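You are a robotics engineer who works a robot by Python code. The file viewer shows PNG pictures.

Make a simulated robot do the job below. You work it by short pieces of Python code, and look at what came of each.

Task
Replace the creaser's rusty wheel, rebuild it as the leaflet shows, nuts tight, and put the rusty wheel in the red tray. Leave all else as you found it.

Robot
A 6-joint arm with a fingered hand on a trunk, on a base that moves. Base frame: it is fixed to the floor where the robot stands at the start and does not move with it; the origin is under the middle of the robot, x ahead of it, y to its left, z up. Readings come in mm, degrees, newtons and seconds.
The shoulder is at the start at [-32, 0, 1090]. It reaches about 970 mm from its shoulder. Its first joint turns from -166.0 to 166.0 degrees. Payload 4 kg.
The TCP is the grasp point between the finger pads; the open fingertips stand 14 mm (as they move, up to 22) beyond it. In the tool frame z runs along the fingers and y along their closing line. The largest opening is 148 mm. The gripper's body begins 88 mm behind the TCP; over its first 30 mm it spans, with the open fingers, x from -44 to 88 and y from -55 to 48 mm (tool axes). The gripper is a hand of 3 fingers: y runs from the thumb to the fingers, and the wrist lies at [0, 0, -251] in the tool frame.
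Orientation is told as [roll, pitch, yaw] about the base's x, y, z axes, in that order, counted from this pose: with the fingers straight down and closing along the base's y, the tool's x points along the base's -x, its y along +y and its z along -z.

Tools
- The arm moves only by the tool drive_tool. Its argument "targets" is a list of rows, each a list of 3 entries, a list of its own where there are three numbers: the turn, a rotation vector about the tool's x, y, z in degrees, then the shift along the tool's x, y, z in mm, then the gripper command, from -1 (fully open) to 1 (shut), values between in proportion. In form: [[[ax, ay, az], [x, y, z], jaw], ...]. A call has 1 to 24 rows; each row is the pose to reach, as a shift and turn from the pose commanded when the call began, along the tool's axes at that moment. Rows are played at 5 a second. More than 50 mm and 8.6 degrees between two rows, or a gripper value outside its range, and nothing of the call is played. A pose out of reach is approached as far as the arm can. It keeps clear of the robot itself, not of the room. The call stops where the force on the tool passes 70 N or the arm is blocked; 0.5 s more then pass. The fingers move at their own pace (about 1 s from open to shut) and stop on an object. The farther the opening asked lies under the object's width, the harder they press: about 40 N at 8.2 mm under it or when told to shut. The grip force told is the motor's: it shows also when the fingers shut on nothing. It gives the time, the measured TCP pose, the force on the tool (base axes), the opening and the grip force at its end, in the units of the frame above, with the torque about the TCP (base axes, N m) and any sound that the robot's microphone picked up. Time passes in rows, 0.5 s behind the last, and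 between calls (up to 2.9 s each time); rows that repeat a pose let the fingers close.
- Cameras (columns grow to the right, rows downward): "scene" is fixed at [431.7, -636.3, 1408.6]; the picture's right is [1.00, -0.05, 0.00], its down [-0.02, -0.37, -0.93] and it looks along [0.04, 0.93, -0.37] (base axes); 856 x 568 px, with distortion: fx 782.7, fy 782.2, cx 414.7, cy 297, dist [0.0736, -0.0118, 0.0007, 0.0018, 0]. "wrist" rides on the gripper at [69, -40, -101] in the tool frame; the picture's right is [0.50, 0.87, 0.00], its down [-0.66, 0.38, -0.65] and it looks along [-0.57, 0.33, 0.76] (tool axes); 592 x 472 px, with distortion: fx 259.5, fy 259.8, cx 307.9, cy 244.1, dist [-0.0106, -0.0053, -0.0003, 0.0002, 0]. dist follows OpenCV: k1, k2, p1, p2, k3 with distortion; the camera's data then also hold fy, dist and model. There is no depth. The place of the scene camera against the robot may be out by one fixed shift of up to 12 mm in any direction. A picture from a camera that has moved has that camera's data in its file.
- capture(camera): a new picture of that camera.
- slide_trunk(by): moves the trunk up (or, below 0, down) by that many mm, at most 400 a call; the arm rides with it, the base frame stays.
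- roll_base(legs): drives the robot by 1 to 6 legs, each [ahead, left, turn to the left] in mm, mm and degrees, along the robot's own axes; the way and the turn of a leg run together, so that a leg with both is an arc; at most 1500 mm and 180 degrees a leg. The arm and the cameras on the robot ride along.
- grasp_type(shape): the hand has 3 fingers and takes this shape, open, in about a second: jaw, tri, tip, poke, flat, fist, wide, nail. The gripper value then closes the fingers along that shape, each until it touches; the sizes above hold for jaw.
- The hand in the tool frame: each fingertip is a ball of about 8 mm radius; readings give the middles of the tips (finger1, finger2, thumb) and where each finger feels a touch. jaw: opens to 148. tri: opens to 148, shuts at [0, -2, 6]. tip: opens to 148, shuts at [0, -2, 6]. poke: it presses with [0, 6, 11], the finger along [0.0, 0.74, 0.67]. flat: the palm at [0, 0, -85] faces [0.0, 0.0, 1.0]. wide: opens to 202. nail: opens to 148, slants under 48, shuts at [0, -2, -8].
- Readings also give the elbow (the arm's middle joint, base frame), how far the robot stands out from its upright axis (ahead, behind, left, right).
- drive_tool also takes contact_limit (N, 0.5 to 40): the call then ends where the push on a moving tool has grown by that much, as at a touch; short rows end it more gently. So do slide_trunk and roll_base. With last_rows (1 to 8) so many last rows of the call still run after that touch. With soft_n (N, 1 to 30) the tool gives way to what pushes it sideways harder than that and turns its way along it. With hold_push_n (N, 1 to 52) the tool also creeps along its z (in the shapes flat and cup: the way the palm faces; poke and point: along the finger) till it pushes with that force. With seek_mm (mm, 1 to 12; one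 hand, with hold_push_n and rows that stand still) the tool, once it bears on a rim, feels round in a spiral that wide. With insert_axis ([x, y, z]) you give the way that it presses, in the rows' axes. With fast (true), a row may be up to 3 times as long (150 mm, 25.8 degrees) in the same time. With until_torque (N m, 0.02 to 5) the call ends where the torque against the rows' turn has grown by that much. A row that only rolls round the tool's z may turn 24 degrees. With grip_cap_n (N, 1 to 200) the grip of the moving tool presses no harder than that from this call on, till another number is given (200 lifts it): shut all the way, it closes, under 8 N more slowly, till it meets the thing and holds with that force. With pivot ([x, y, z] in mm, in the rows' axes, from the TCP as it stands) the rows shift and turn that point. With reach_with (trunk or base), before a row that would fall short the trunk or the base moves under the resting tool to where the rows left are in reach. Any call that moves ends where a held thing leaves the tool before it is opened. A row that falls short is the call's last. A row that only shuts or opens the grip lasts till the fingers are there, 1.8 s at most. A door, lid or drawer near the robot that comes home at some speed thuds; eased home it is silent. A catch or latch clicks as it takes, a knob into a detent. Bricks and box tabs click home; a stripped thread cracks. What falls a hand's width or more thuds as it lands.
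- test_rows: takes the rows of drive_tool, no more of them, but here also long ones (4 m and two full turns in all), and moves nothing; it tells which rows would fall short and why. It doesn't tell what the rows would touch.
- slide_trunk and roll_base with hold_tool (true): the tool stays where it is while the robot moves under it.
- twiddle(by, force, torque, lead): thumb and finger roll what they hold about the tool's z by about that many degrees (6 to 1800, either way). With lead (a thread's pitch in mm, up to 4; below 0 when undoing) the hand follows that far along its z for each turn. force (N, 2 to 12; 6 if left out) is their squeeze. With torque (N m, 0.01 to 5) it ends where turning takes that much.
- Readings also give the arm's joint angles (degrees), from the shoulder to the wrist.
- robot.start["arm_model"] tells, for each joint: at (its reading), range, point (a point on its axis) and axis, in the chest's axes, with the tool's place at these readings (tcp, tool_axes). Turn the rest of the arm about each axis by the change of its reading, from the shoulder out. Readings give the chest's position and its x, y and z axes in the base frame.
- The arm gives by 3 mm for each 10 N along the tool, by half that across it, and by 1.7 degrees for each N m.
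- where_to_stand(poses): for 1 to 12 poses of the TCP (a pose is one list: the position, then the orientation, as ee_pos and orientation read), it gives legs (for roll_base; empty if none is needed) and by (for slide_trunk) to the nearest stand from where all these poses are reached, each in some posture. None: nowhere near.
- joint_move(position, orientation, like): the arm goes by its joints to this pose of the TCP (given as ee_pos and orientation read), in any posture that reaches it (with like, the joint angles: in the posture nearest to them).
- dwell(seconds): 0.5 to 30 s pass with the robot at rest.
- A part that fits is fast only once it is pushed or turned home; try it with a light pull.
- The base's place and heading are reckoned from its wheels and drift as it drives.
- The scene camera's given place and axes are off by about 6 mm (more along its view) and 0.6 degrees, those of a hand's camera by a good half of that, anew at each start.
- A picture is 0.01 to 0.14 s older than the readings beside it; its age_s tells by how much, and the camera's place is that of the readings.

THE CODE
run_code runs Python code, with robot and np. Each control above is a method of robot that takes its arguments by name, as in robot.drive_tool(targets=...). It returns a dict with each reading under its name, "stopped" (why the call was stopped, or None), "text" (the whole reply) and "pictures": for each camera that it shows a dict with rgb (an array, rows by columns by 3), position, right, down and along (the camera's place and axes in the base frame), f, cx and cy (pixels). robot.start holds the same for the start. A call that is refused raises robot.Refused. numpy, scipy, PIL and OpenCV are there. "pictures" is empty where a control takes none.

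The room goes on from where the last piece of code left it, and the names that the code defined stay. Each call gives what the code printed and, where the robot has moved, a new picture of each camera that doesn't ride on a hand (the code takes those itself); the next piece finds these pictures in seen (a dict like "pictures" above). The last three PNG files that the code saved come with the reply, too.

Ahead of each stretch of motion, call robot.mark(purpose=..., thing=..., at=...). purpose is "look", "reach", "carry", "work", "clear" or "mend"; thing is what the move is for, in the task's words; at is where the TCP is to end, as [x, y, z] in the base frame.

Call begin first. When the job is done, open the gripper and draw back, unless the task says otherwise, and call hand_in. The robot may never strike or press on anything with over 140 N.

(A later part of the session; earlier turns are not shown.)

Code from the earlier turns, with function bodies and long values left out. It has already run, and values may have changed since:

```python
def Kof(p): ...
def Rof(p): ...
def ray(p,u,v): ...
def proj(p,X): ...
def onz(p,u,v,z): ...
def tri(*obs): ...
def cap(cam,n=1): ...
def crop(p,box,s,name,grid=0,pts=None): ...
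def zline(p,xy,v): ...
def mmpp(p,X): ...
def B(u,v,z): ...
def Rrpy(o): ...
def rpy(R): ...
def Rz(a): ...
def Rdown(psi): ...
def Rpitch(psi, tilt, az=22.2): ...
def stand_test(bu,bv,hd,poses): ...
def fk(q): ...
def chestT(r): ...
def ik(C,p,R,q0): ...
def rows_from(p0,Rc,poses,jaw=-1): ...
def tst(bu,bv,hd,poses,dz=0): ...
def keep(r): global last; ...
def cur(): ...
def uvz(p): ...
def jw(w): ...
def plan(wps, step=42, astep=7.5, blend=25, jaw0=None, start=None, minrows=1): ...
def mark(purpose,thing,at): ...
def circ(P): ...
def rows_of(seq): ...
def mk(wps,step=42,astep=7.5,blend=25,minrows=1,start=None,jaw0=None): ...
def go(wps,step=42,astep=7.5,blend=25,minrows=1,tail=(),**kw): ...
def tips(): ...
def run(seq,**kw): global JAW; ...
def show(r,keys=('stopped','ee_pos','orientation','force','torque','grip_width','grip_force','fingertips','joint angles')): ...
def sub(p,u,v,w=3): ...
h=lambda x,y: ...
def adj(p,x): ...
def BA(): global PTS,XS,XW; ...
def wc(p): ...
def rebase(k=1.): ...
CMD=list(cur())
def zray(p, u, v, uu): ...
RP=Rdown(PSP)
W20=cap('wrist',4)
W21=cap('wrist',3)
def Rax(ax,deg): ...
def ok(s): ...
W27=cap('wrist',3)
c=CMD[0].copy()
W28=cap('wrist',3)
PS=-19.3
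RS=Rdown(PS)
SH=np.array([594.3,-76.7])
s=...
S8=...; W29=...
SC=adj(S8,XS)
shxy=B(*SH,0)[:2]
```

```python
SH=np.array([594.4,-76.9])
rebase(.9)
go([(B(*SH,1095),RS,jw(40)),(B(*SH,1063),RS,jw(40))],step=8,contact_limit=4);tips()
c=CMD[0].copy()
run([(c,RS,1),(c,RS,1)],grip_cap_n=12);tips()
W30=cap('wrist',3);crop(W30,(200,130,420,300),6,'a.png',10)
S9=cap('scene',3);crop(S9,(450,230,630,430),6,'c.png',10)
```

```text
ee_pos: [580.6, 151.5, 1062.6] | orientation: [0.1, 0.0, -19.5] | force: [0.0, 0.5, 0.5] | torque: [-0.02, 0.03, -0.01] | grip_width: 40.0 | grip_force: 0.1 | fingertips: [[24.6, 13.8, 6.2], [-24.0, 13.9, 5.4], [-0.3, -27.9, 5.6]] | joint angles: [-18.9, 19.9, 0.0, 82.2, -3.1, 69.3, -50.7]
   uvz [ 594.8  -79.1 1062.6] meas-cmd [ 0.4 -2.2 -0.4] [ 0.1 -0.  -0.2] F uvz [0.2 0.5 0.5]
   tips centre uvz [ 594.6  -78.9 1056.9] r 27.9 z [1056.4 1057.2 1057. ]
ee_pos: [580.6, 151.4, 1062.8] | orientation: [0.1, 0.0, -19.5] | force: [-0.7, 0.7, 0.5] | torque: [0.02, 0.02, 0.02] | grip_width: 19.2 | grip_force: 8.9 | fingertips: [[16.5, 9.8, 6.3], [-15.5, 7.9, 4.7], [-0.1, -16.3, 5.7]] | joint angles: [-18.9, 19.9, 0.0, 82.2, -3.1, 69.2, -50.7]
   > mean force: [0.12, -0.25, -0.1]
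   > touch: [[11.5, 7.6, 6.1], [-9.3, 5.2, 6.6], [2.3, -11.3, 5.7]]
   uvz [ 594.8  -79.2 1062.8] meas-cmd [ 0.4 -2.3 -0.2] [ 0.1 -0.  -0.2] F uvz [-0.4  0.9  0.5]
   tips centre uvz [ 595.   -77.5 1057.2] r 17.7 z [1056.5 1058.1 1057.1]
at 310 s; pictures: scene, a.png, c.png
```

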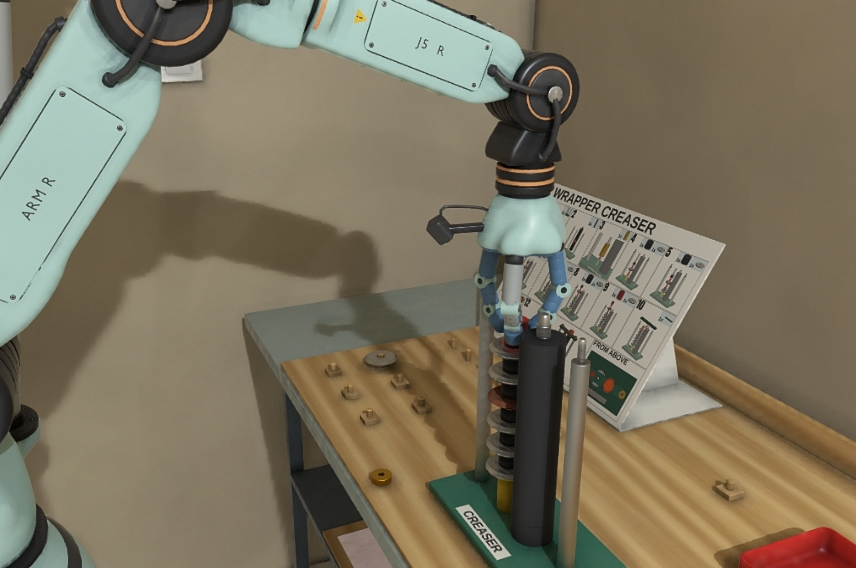

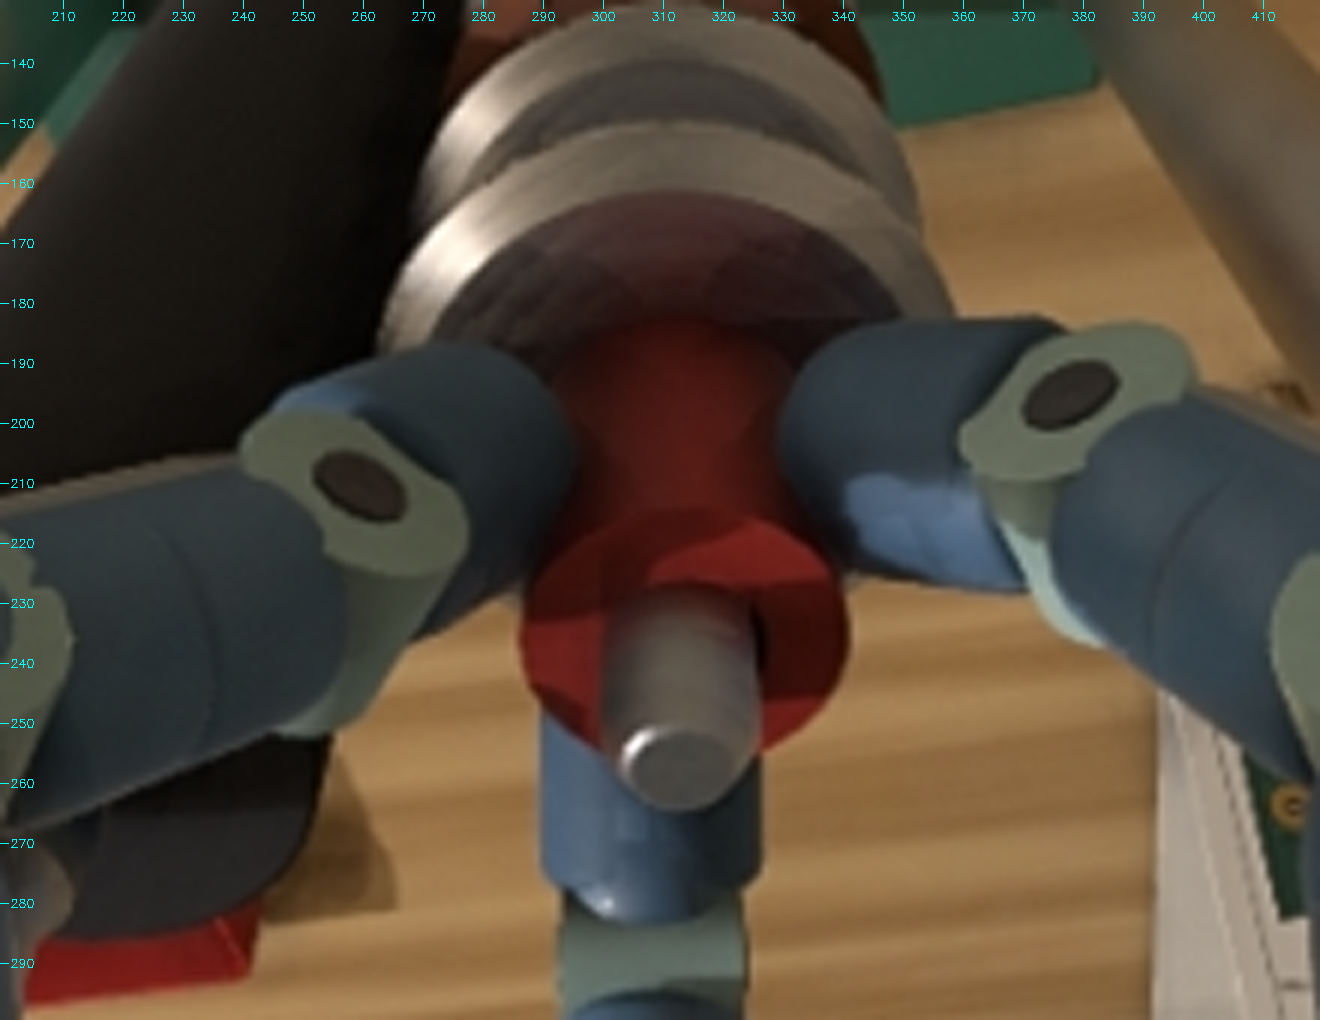

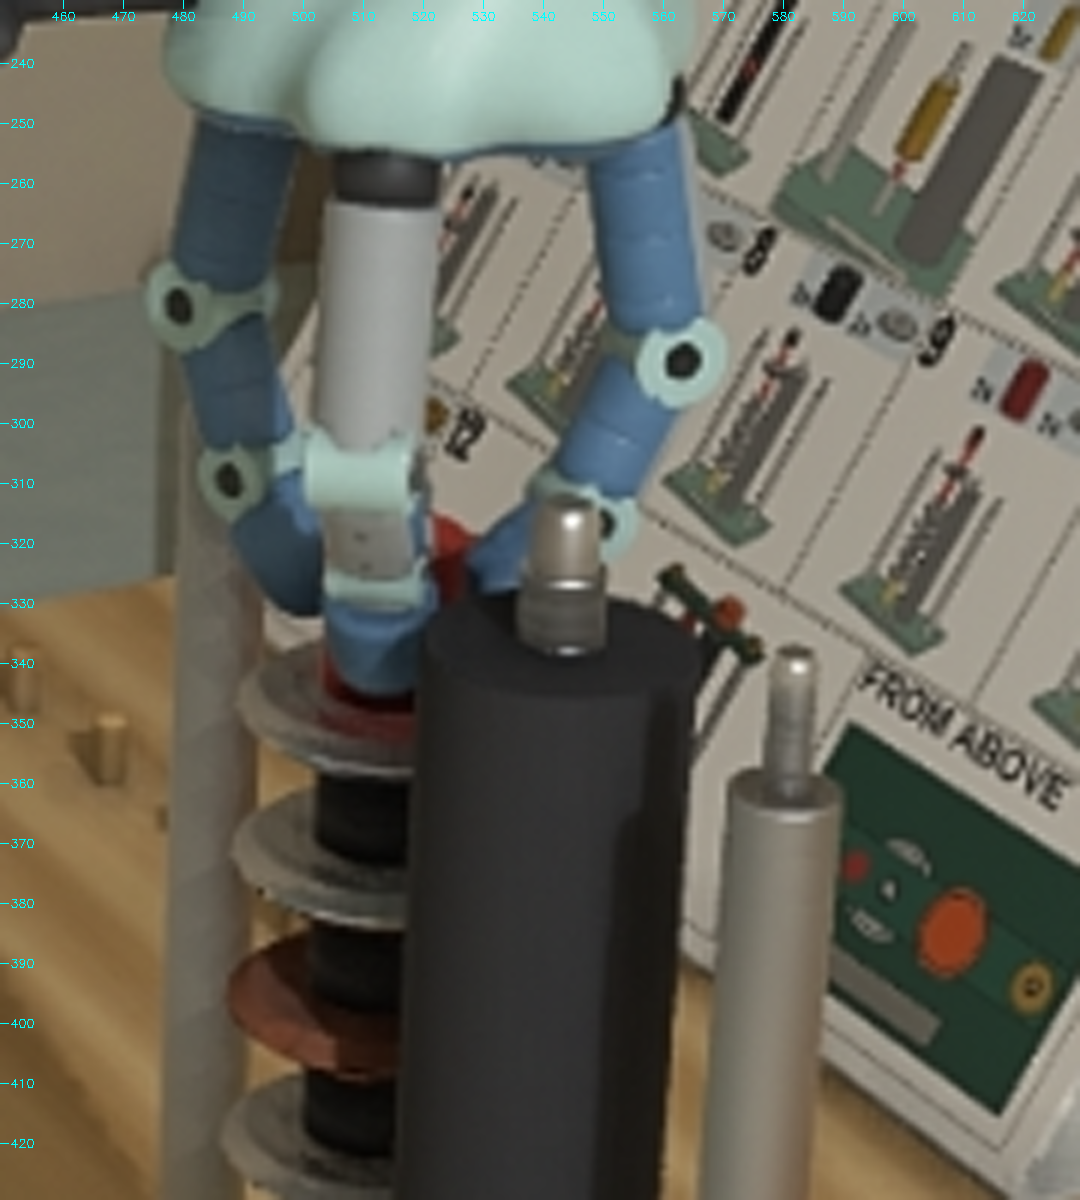

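```python
RED0=dict(pose=cur(),W=W30)
REDP=np.array([520.,125.])
mark('carry','red spacer of the creaser',B(*REDP,833))
c=CMD[0].copy()
s=mk([(B(594.4,-76,1112),RS,1)],step=12)[:-1]
s+=mk([(B(594.4,-76,1150),RS,1),(B(535,105,1135),RS,1),(B(*REDP,1030),RS,1),(B(*REDP,846),RS,1)],step=42,blend=40,start=s[-1][:2],jaw0=1)
if ok(s):
    run(s);tips()
    W31=cap('wrist',3);crop(W31,(0,0,592,472),2,'a.png',50)
    go([(B(*REDP,825),RS,1)],step=4.5,contact_limit=2.5);tips()
    S9=cap('scene',3);crop(S9,(320,330,480,500),6,'c.png',10)
```

```text
ee_pos: [436.7, 311.3, 844.4] | orientation: [0.1, 0.0, -19.7] | force: [0.9, -0.1, 0.1] | torque: [0.01, -0.03, -0.01] | grip_width: 19.3 | grip_force: 12.1 | fingertips: [[16.5, 9.8, 6.3], [-14.2, 7.9, 5.2], [-0.1, -16.3, 5.7]] | joint angles: [-40.9, 32.6, 0.0, 104.9, -10.1, 36.0, -21.6]
   > touch: [[13.3, 6.5, 5.6], [-9.3, 6.6, 5.3], [2.7, -10.6, 5.7]]
   uvz [521.9 123.2 844.4] meas-cmd [ 1.9 -1.8 -1.6] [ 0.1 -0.  -0.4] F uvz [ 0.8 -0.4  0.1]
   tips centre uvz [521.4 125.  838.7] r 17.3 z [838.1 839.2 838.7]
ee_pos: [434.5, 309.7, 833.1] | orientation: [0.1, -0.2, -19.5] | force: [0.7, -0.4, 1.1] | torque: [0.01, -0.01, 0.03] | grip_width: 19.5 | grip_force: 11.8 | fingertips: [[16.5, 9.8, 6.3], [-14.2, 7.9, 5.2], [-0.1, -16.3, 5.7]] | joint angles: [-40.9, 33.8, 0.0, 105.3, -10.5, 34.3, -21.2]
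   > touch: [[13.3, 6.7, 5.3], [-8.8, 8.0, 4.8], [2.2, -11.5, 5.5]]
   > stopped in row 6: the force on the tool changed by as much as was asked; the commanded pose now lies on the row's line, as far along as the tool got
   uvz [519.3 122.6 833.1] meas-cmd [-0.7 -2.4  0. ] [ 0.  -0.2 -0.2] F uvz [ 0.5 -0.6  1.1]
   tips centre uvz [518.7 124.3 827.4] r 17.3 z [826.8 828.  827.4]
at 316 s; pictures: scene, a.png, c.png
```

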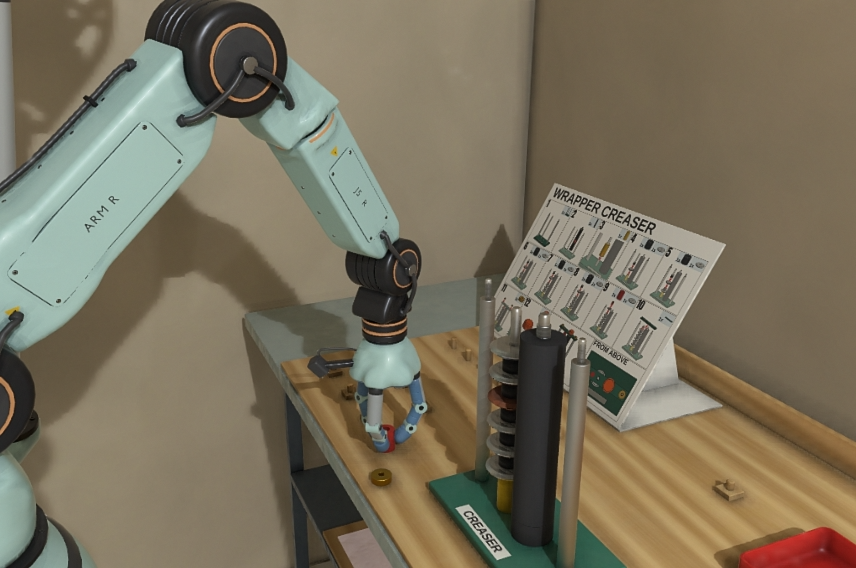

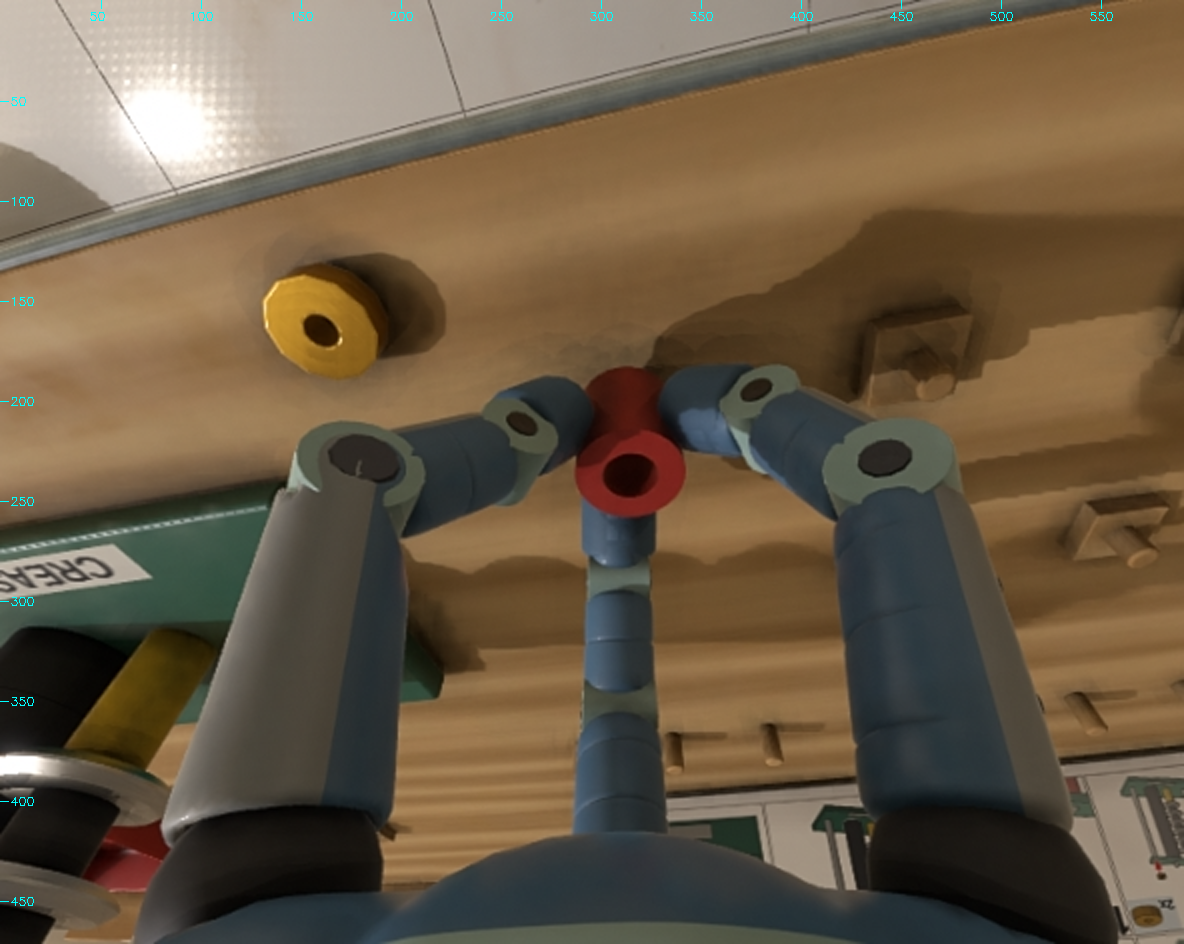

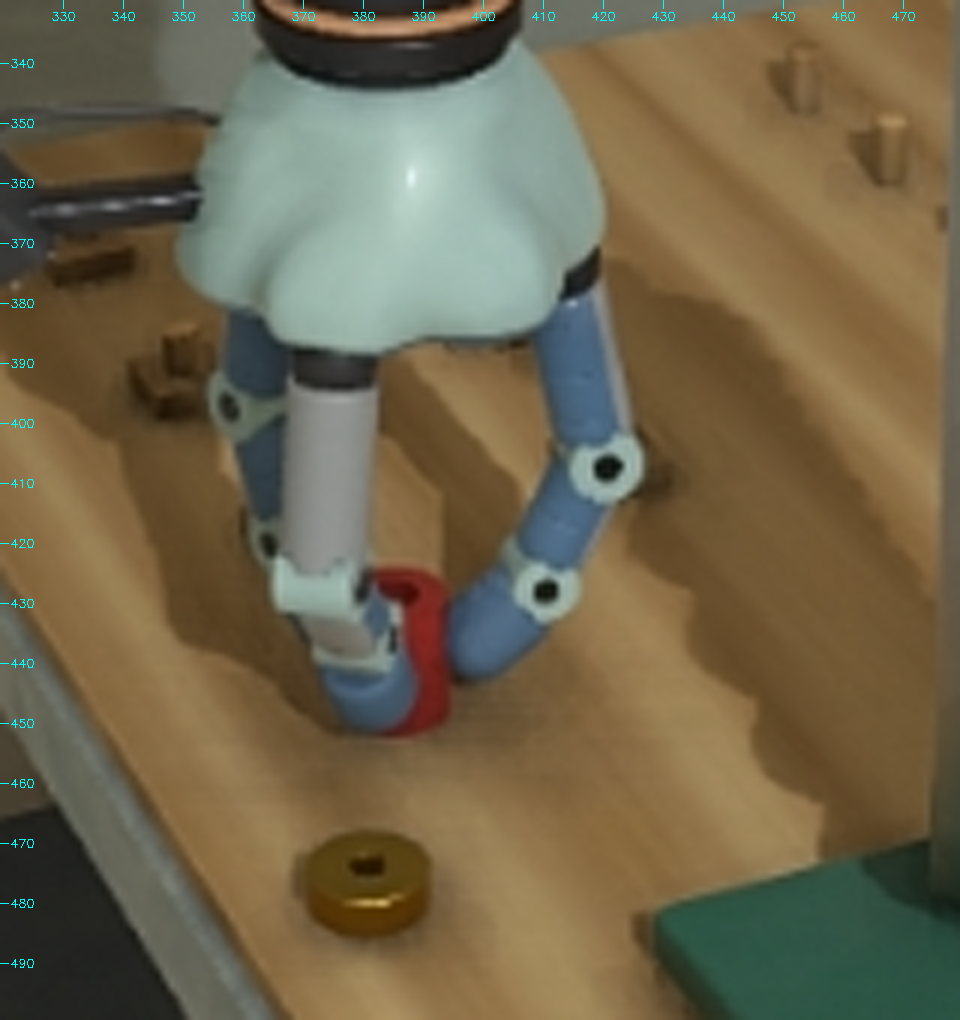

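```python
def release(thing,w0,w1,up=22,Rr=None):
    c=CMD[0].copy();Rr=CMD[1]
    mark('clear',thing,c+[0,0,up])
    return run([(c,Rr,jw(w0)),(c,Rr,jw(w1)),(c+[0,0,4],Rr,jw(w1)),(c+[0,0,up],Rr,jw(w1))])
CMD[0]=CMD[0]+B(0,-1.7,0)
RED_REST=dict(pose=cur(),cmd=CMD[0].copy())
release('red spacer of the creaser',27,40,28)
W32=cap('wrist',3);crop(W32,(230,130,390,270),8,'a.png',10)
mark('reach','top wheel of the creaser',B(*SH,1039))
s=mk([(B(520,123,1130),RS,jw(60)),(B(570,-10,1165),RS,jw(70)),(B(593.2,-76.9,1150),RS,jw(70)),(B(593.2,-76.9,1105),RS,jw(70))],step=44,blend=40)
if ok(s):
    run(s)
    W33=cap('wrist',4);crop(W33,(150,60,470,300),4,'b.png',20)
```

```text
ee_pos: [433.1, 312.7, 862.5] | orientation: [0.2, -0.2, -19.5] | force: [0.3, -0.4, 0.7] | torque: [0.01, 0.0, -0.03] | grip_width: 39.2 | grip_force: 0.0 | fingertips: [[24.2, 14.2, 5.7], [-24.4, 14.5, 5.7], [-0.3, -28.2, 6.3]] | joint angles: [-41.4, 30.6, 0.0, 105.2, -9.9, 37.6, -21.5]
   uvz [519.1 125.9 862.5] meas-cmd [-0.9  2.6  1.4] [ 0.1 -0.3 -0.2] F uvz [ 0.1 -0.5  0.7]
ee_pos: [578.6, 154.0, 1103.4] | orientation: [0.1, -0.2, -19.5] | force: [-0.4, 0.2, -0.5] | torque: [0.0, -0.01, -0.01] | grip_width: 68.1 | grip_force: 0.1 | fingertips: [[36.8, 20.4, 5.8], [-36.5, 20.8, 6.2], [-0.4, -42.8, 5.6]] | joint angles: [-19.4, 18.4, 0.0, 77.8, -3.0, 75.1, -50.4]
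   uvz [ 593.9  -76.  1103.4] meas-cmd [ 0.7  0.9 -1.6] [ 0.  -0.2 -0.2] F uvz [-0.3  0.3 -0.5]
at 321 s; pictures: scene, a.png, b.png
```

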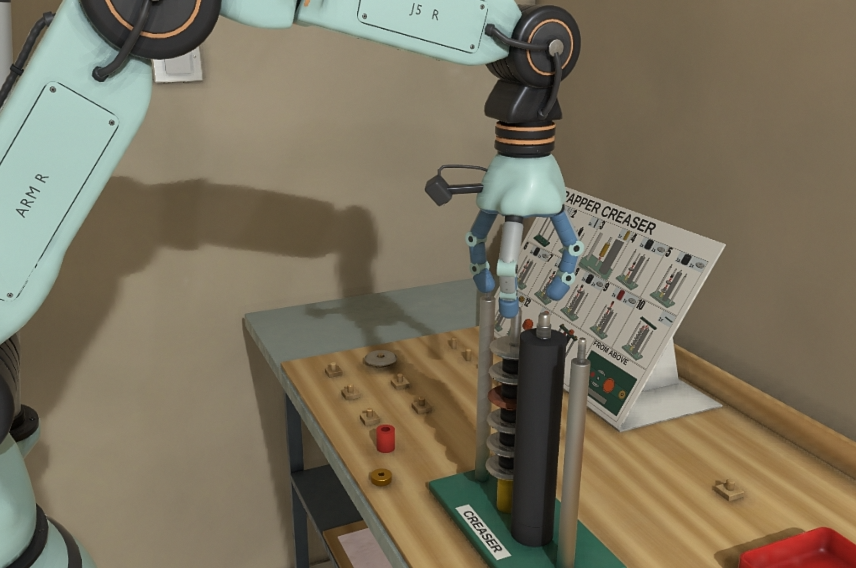

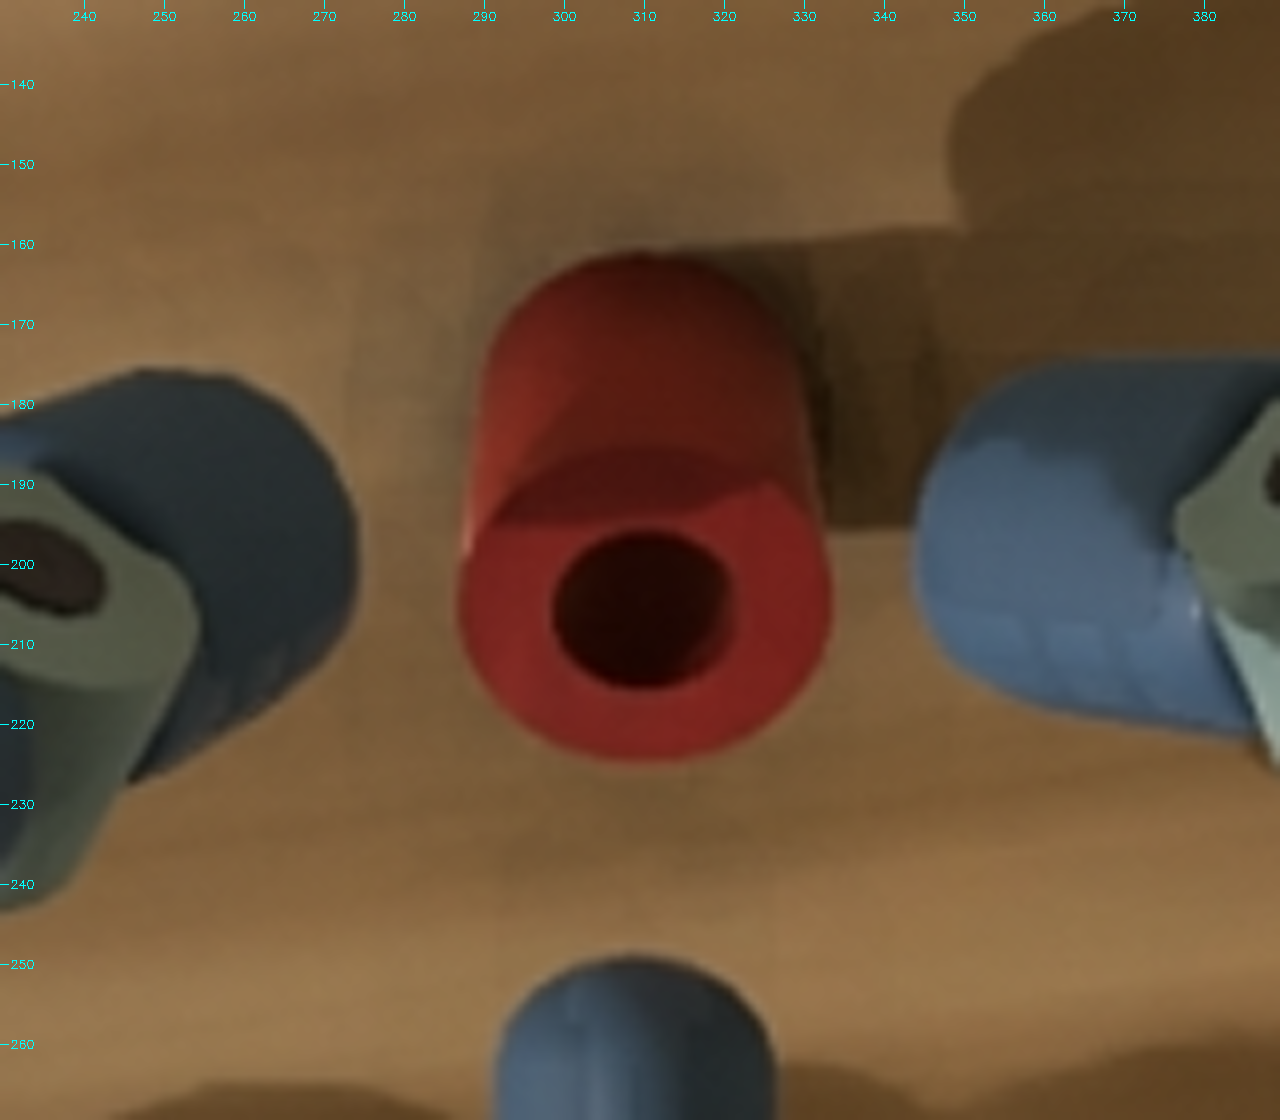

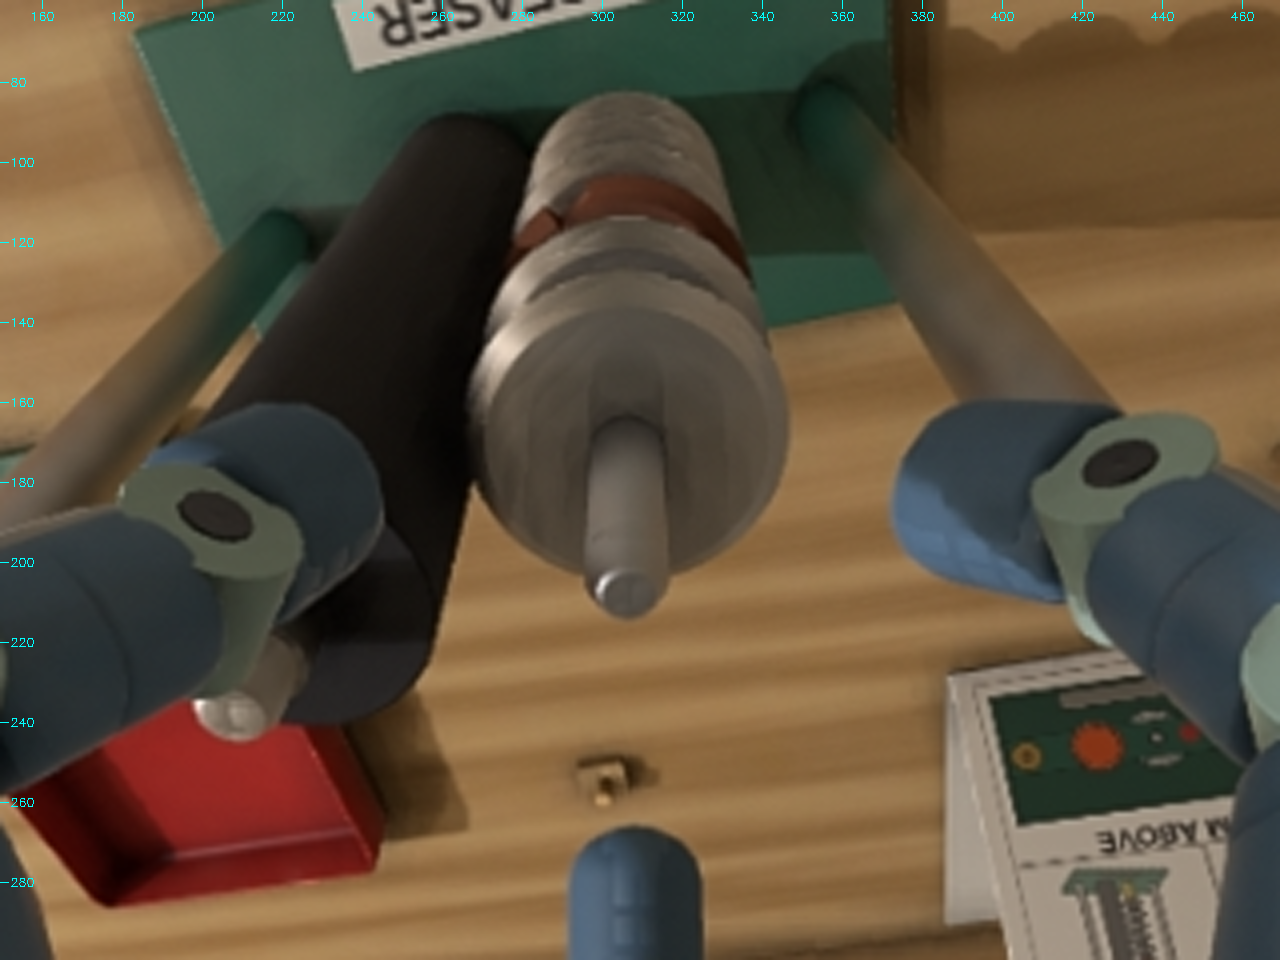

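```python
print('red rest',uvz(onz(wc(W32),309.9,205.7,838)),'shaft',uvz(onz(wc(W33),306.3,208,1081.5)))
go([(B(593.2,-77.2,1085),RS,jw(68)),(B(593.2,-77.2,1039.8),RS,jw(68))],step=7,contact_limit=3);tips()
W34=cap('wrist',3);crop(W34,(100,80,520,360),3,'a.png',20)
S9=cap('scene',3);crop(S9,(450,230,630,430),6,'c.png',10)
```

```text
red rest [520.8 127.5 838. ] shaft [ 594.2  -77.9 1081.5]
ee_pos: [577.4, 151.9, 1039.2] | orientation: [0.1, -0.2, -19.5] | force: [-0.5, -0.1, 0.3] | torque: [0.03, -0.02, 0.02] | grip_width: 68.1 | grip_force: 0.1 | fingertips: [[36.8, 20.4, 5.8], [-36.5, 20.8, 6.2], [-0.4, -42.8, 5.6]] | joint angles: [-18.9, 20.5, 0.0, 85.2, -3.1, 65.5, -50.5]
   uvz [ 592.   -77.5 1039.2] meas-cmd [-1.2 -0.3 -0.6] [ 0.  -0.2 -0.2] F uvz [-0.5  0.1  0.3]
   tips centre uvz [ 591.7  -77.9 1033.3] r 42.3 z [1033.3 1033.2 1033.5]
at 324 s; pictures: scene, a.png, c.png
```

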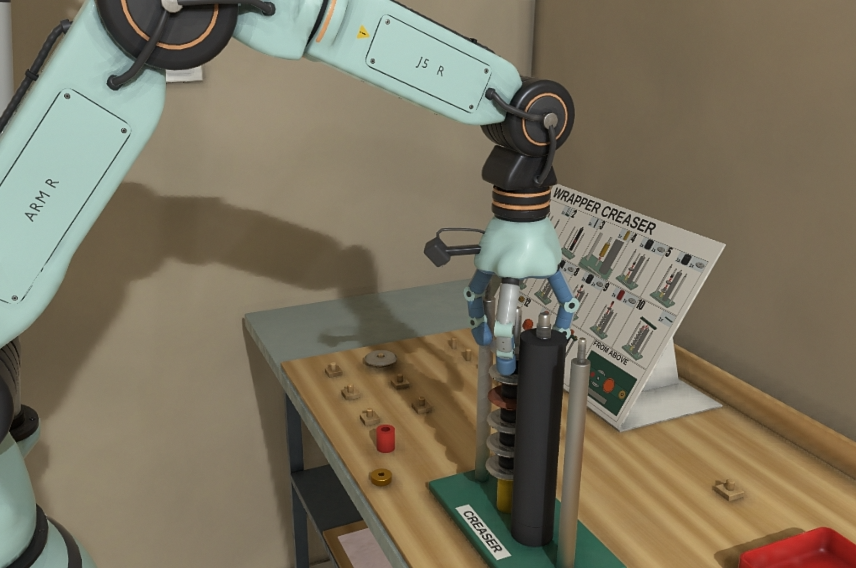

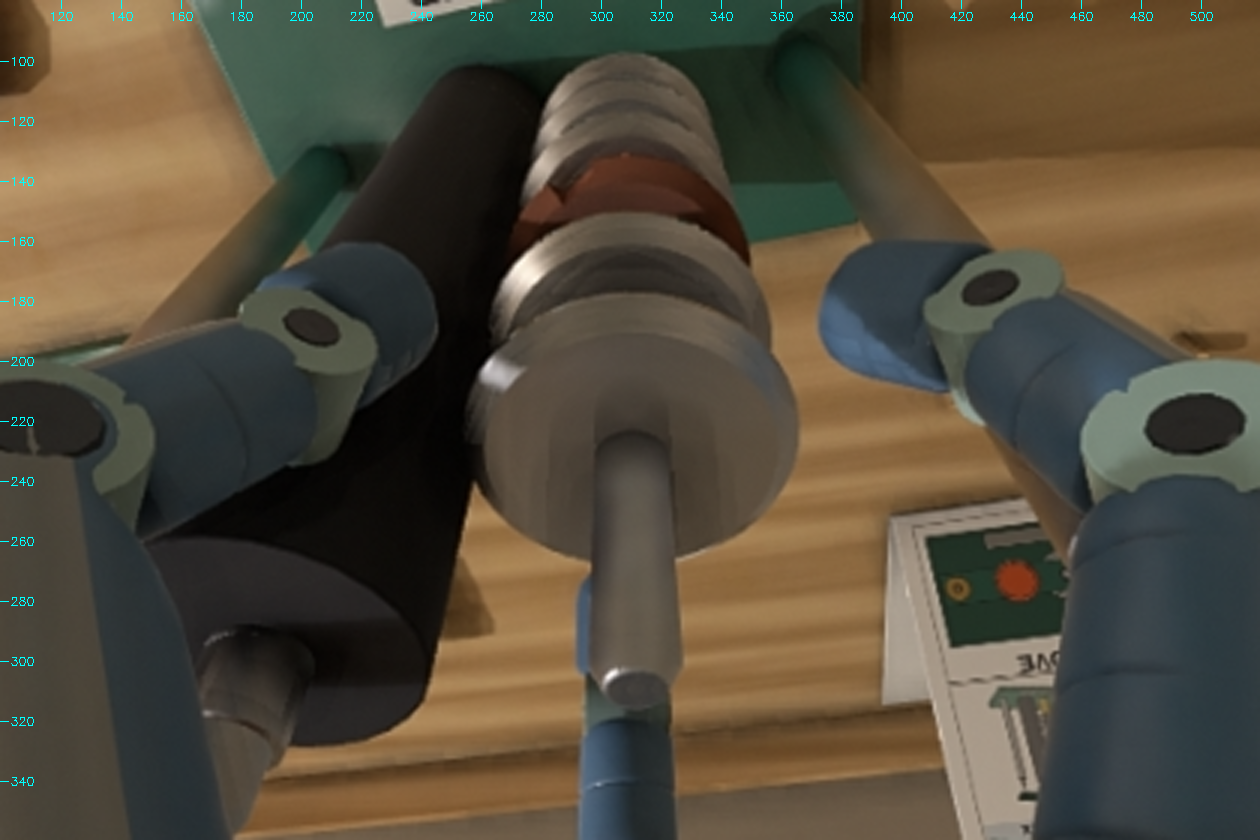

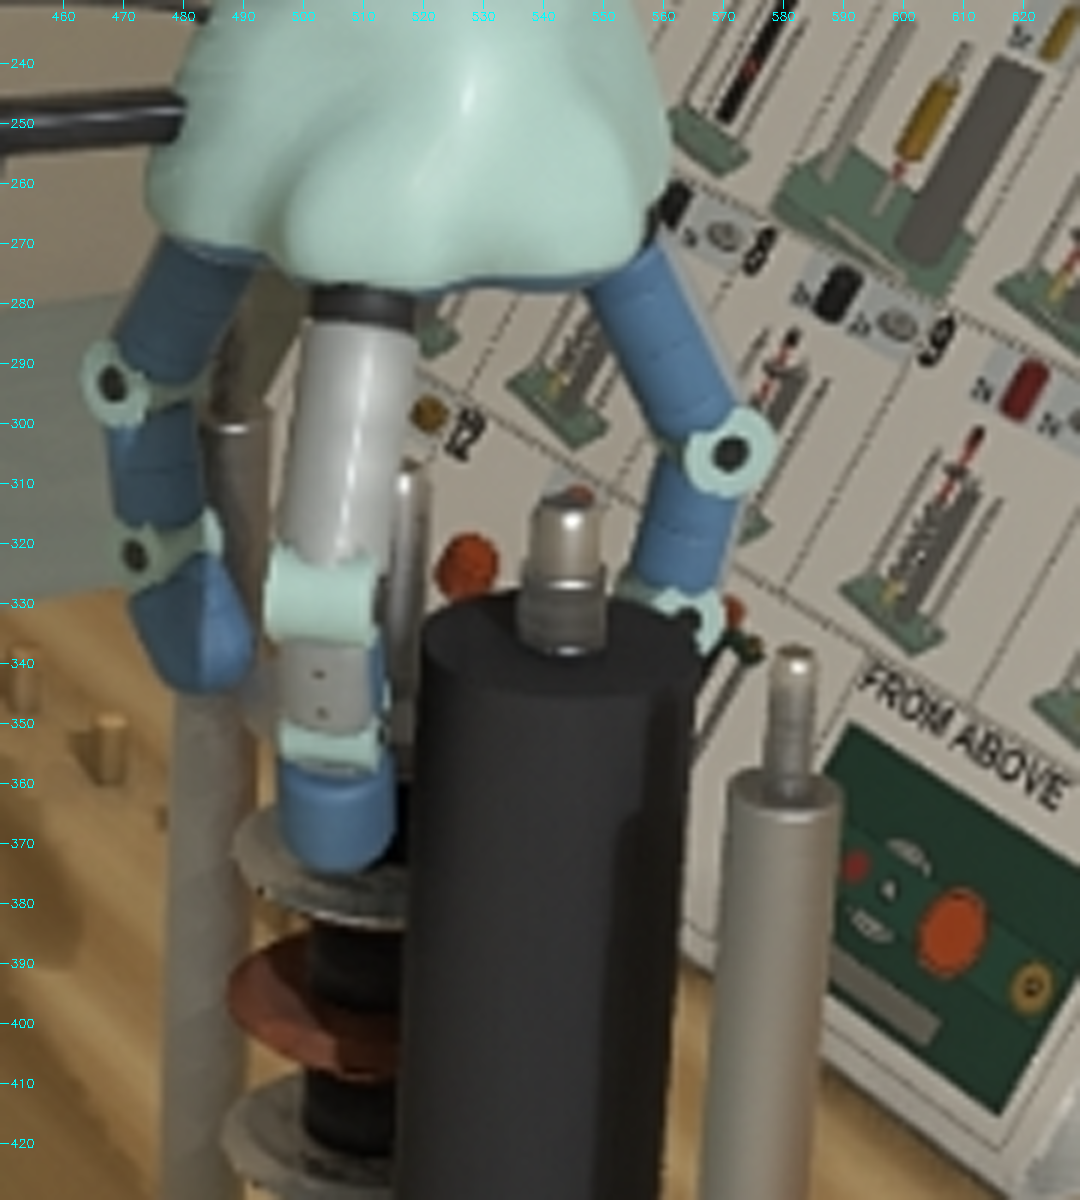

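```python
c=CMD[0]+B(1.2,0,0)
run([(c,RS,jw(56)),(c,RS,1),(c,RS,1)],grip_cap_n=12);tips()
W35=cap('wrist',3);crop(W35,(200,130,420,330),6,'a.png',10)
S9=cap('scene',3);crop(S9,(450,280,600,430),7,'c.png',10)
```

```text
ee_pos: [578.4, 151.5, 1038.1] | orientation: [0.1, 0.0, -19.6] | force: [-1.6, -4.7, -0.3] | torque: [0.05, -0.04, 0.03] | grip_width: 38.9 | grip_force: 11.4 | fingertips: [[14.9, 8.5, 1.4], [-15.0, 9.2, 1.8], [0.0, -25.0, 4.4]] | joint angles: [-18.9, 20.7, 0.0, 85.1, -3.2, 65.5, -50.4]
   > mean force: [-0.66, -1.73, -0.07]
   > touch: [[19.0, 11.3, -5.0], [-16.3, 10.3, -4.0], [-0.5, -25.3, -7.6]]
   uvz [ 592.8  -78.3 1038.1] meas-cmd [-1.6 -1.1 -1.7] [ 0.1 -0.  -0.3] F uvz [-3.3 -3.7 -0.3]
   tips centre uvz [ 589.9  -82.1 1035.6] r 20.2 z [1036.7 1036.3 1033.7]
at 326 s; pictures: scene, a.png, c.png
```

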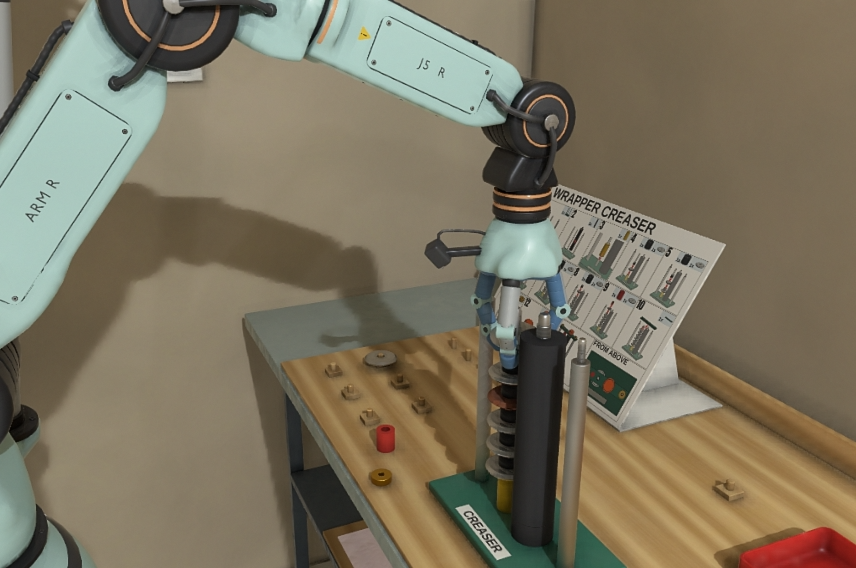

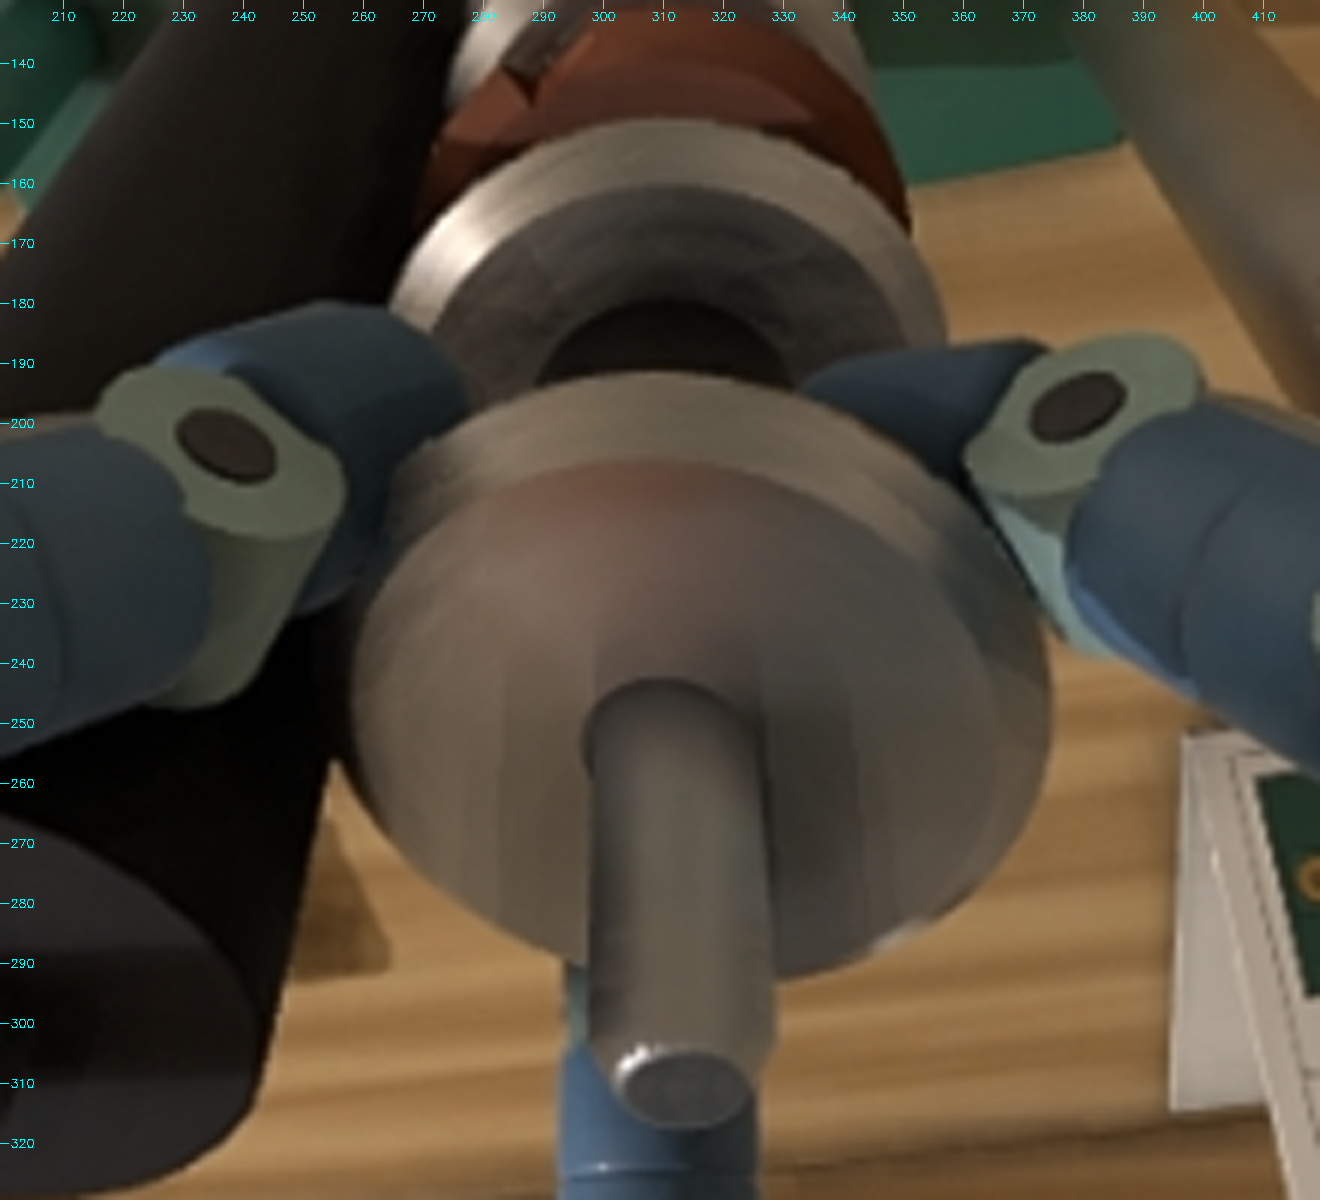

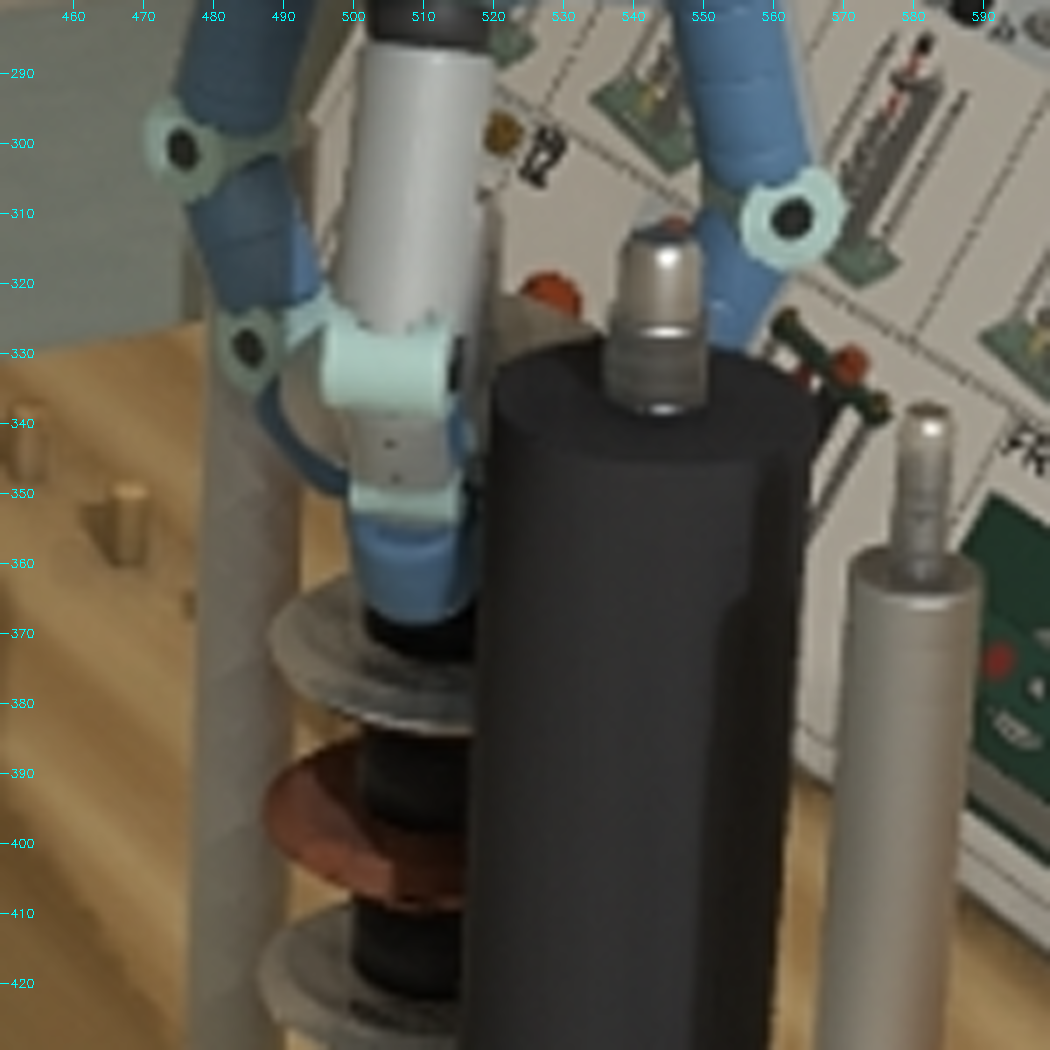

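```python
flat=[(305.5,127),(339.7,160),(271.3,161),(330,137.3),(281,137.8),(334,178.5),(277,180)]
c_,r_=circ([onz(wc(W29),u,v,1038) for u,v in flat]);print('flat',uvz([*c_,1038]),r_)
rim=[(305.5,118.2),(344.8,157),(266.2,157),(333.5,130.3),(277,131),(335.5,181),(275,181)]
for z in (1032,1033,1034,1035,1036):
    c2,r2=circ([onz(wc(W29),u,v,z) for u,v in rim]);print(z,uvz([*c2,z]),round(r2,2))
mark('mend','top wheel of the creaser',B(*SH,1040))
c=CMD[0].copy()
run([(c,RS,jw(30)),(c,RS,jw(42)),(c,RS,jw(52)),(c,RS,jw(64))]);tips()
W36=cap('wrist',3);crop(W36,(200,130,420,330),6,'a.png',10)
S9=cap('scene',3);crop(S9,(450,280,600,430),7,'c.png',10)
```

```text
flat [ 594.7  -77.5 1038. ] 24.245616684626892
1032 [ 595.2  -77.5 1032. ] 28.37
1033 [ 594.7  -77.4 1033. ] 28.21
1034 [ 594.3  -77.3 1034. ] 28.06
1035 [ 593.9  -77.2 1035. ] 27.9
1036 [ 593.5  -77.1 1036. ] 27.74
ee_pos: [579.1, 152.0, 1039.1] | orientation: [0.5, 0.0, -19.5] | force: [0.7, -0.6, 0.2] | torque: [0.02, 0.01, -0.01] | grip_width: 64.3 | grip_force: 0.2 | fingertips: [[35.4, 19.3, 4.7], [-35.2, 20.0, 6.1], [-0.2, -39.5, 5.4]] | joint angles: [-18.8, 20.5, 0.0, 85.3, -3.0, 65.3, -50.6]
   > mean force: [-0.06, -0.38, 0.41]
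   uvz [ 593.6  -78.1 1039.1] meas-cmd [-0.8 -0.9 -0.7] [ 0.5 -0.2 -0.2] F uvz [ 0.4 -0.8  0.2]
   tips centre uvz [ 594.1  -77.6 1033.7] r 40.1 z [1034.6 1033.2 1033.4]
at 329 s; pictures: scene, a.png, c.png
```

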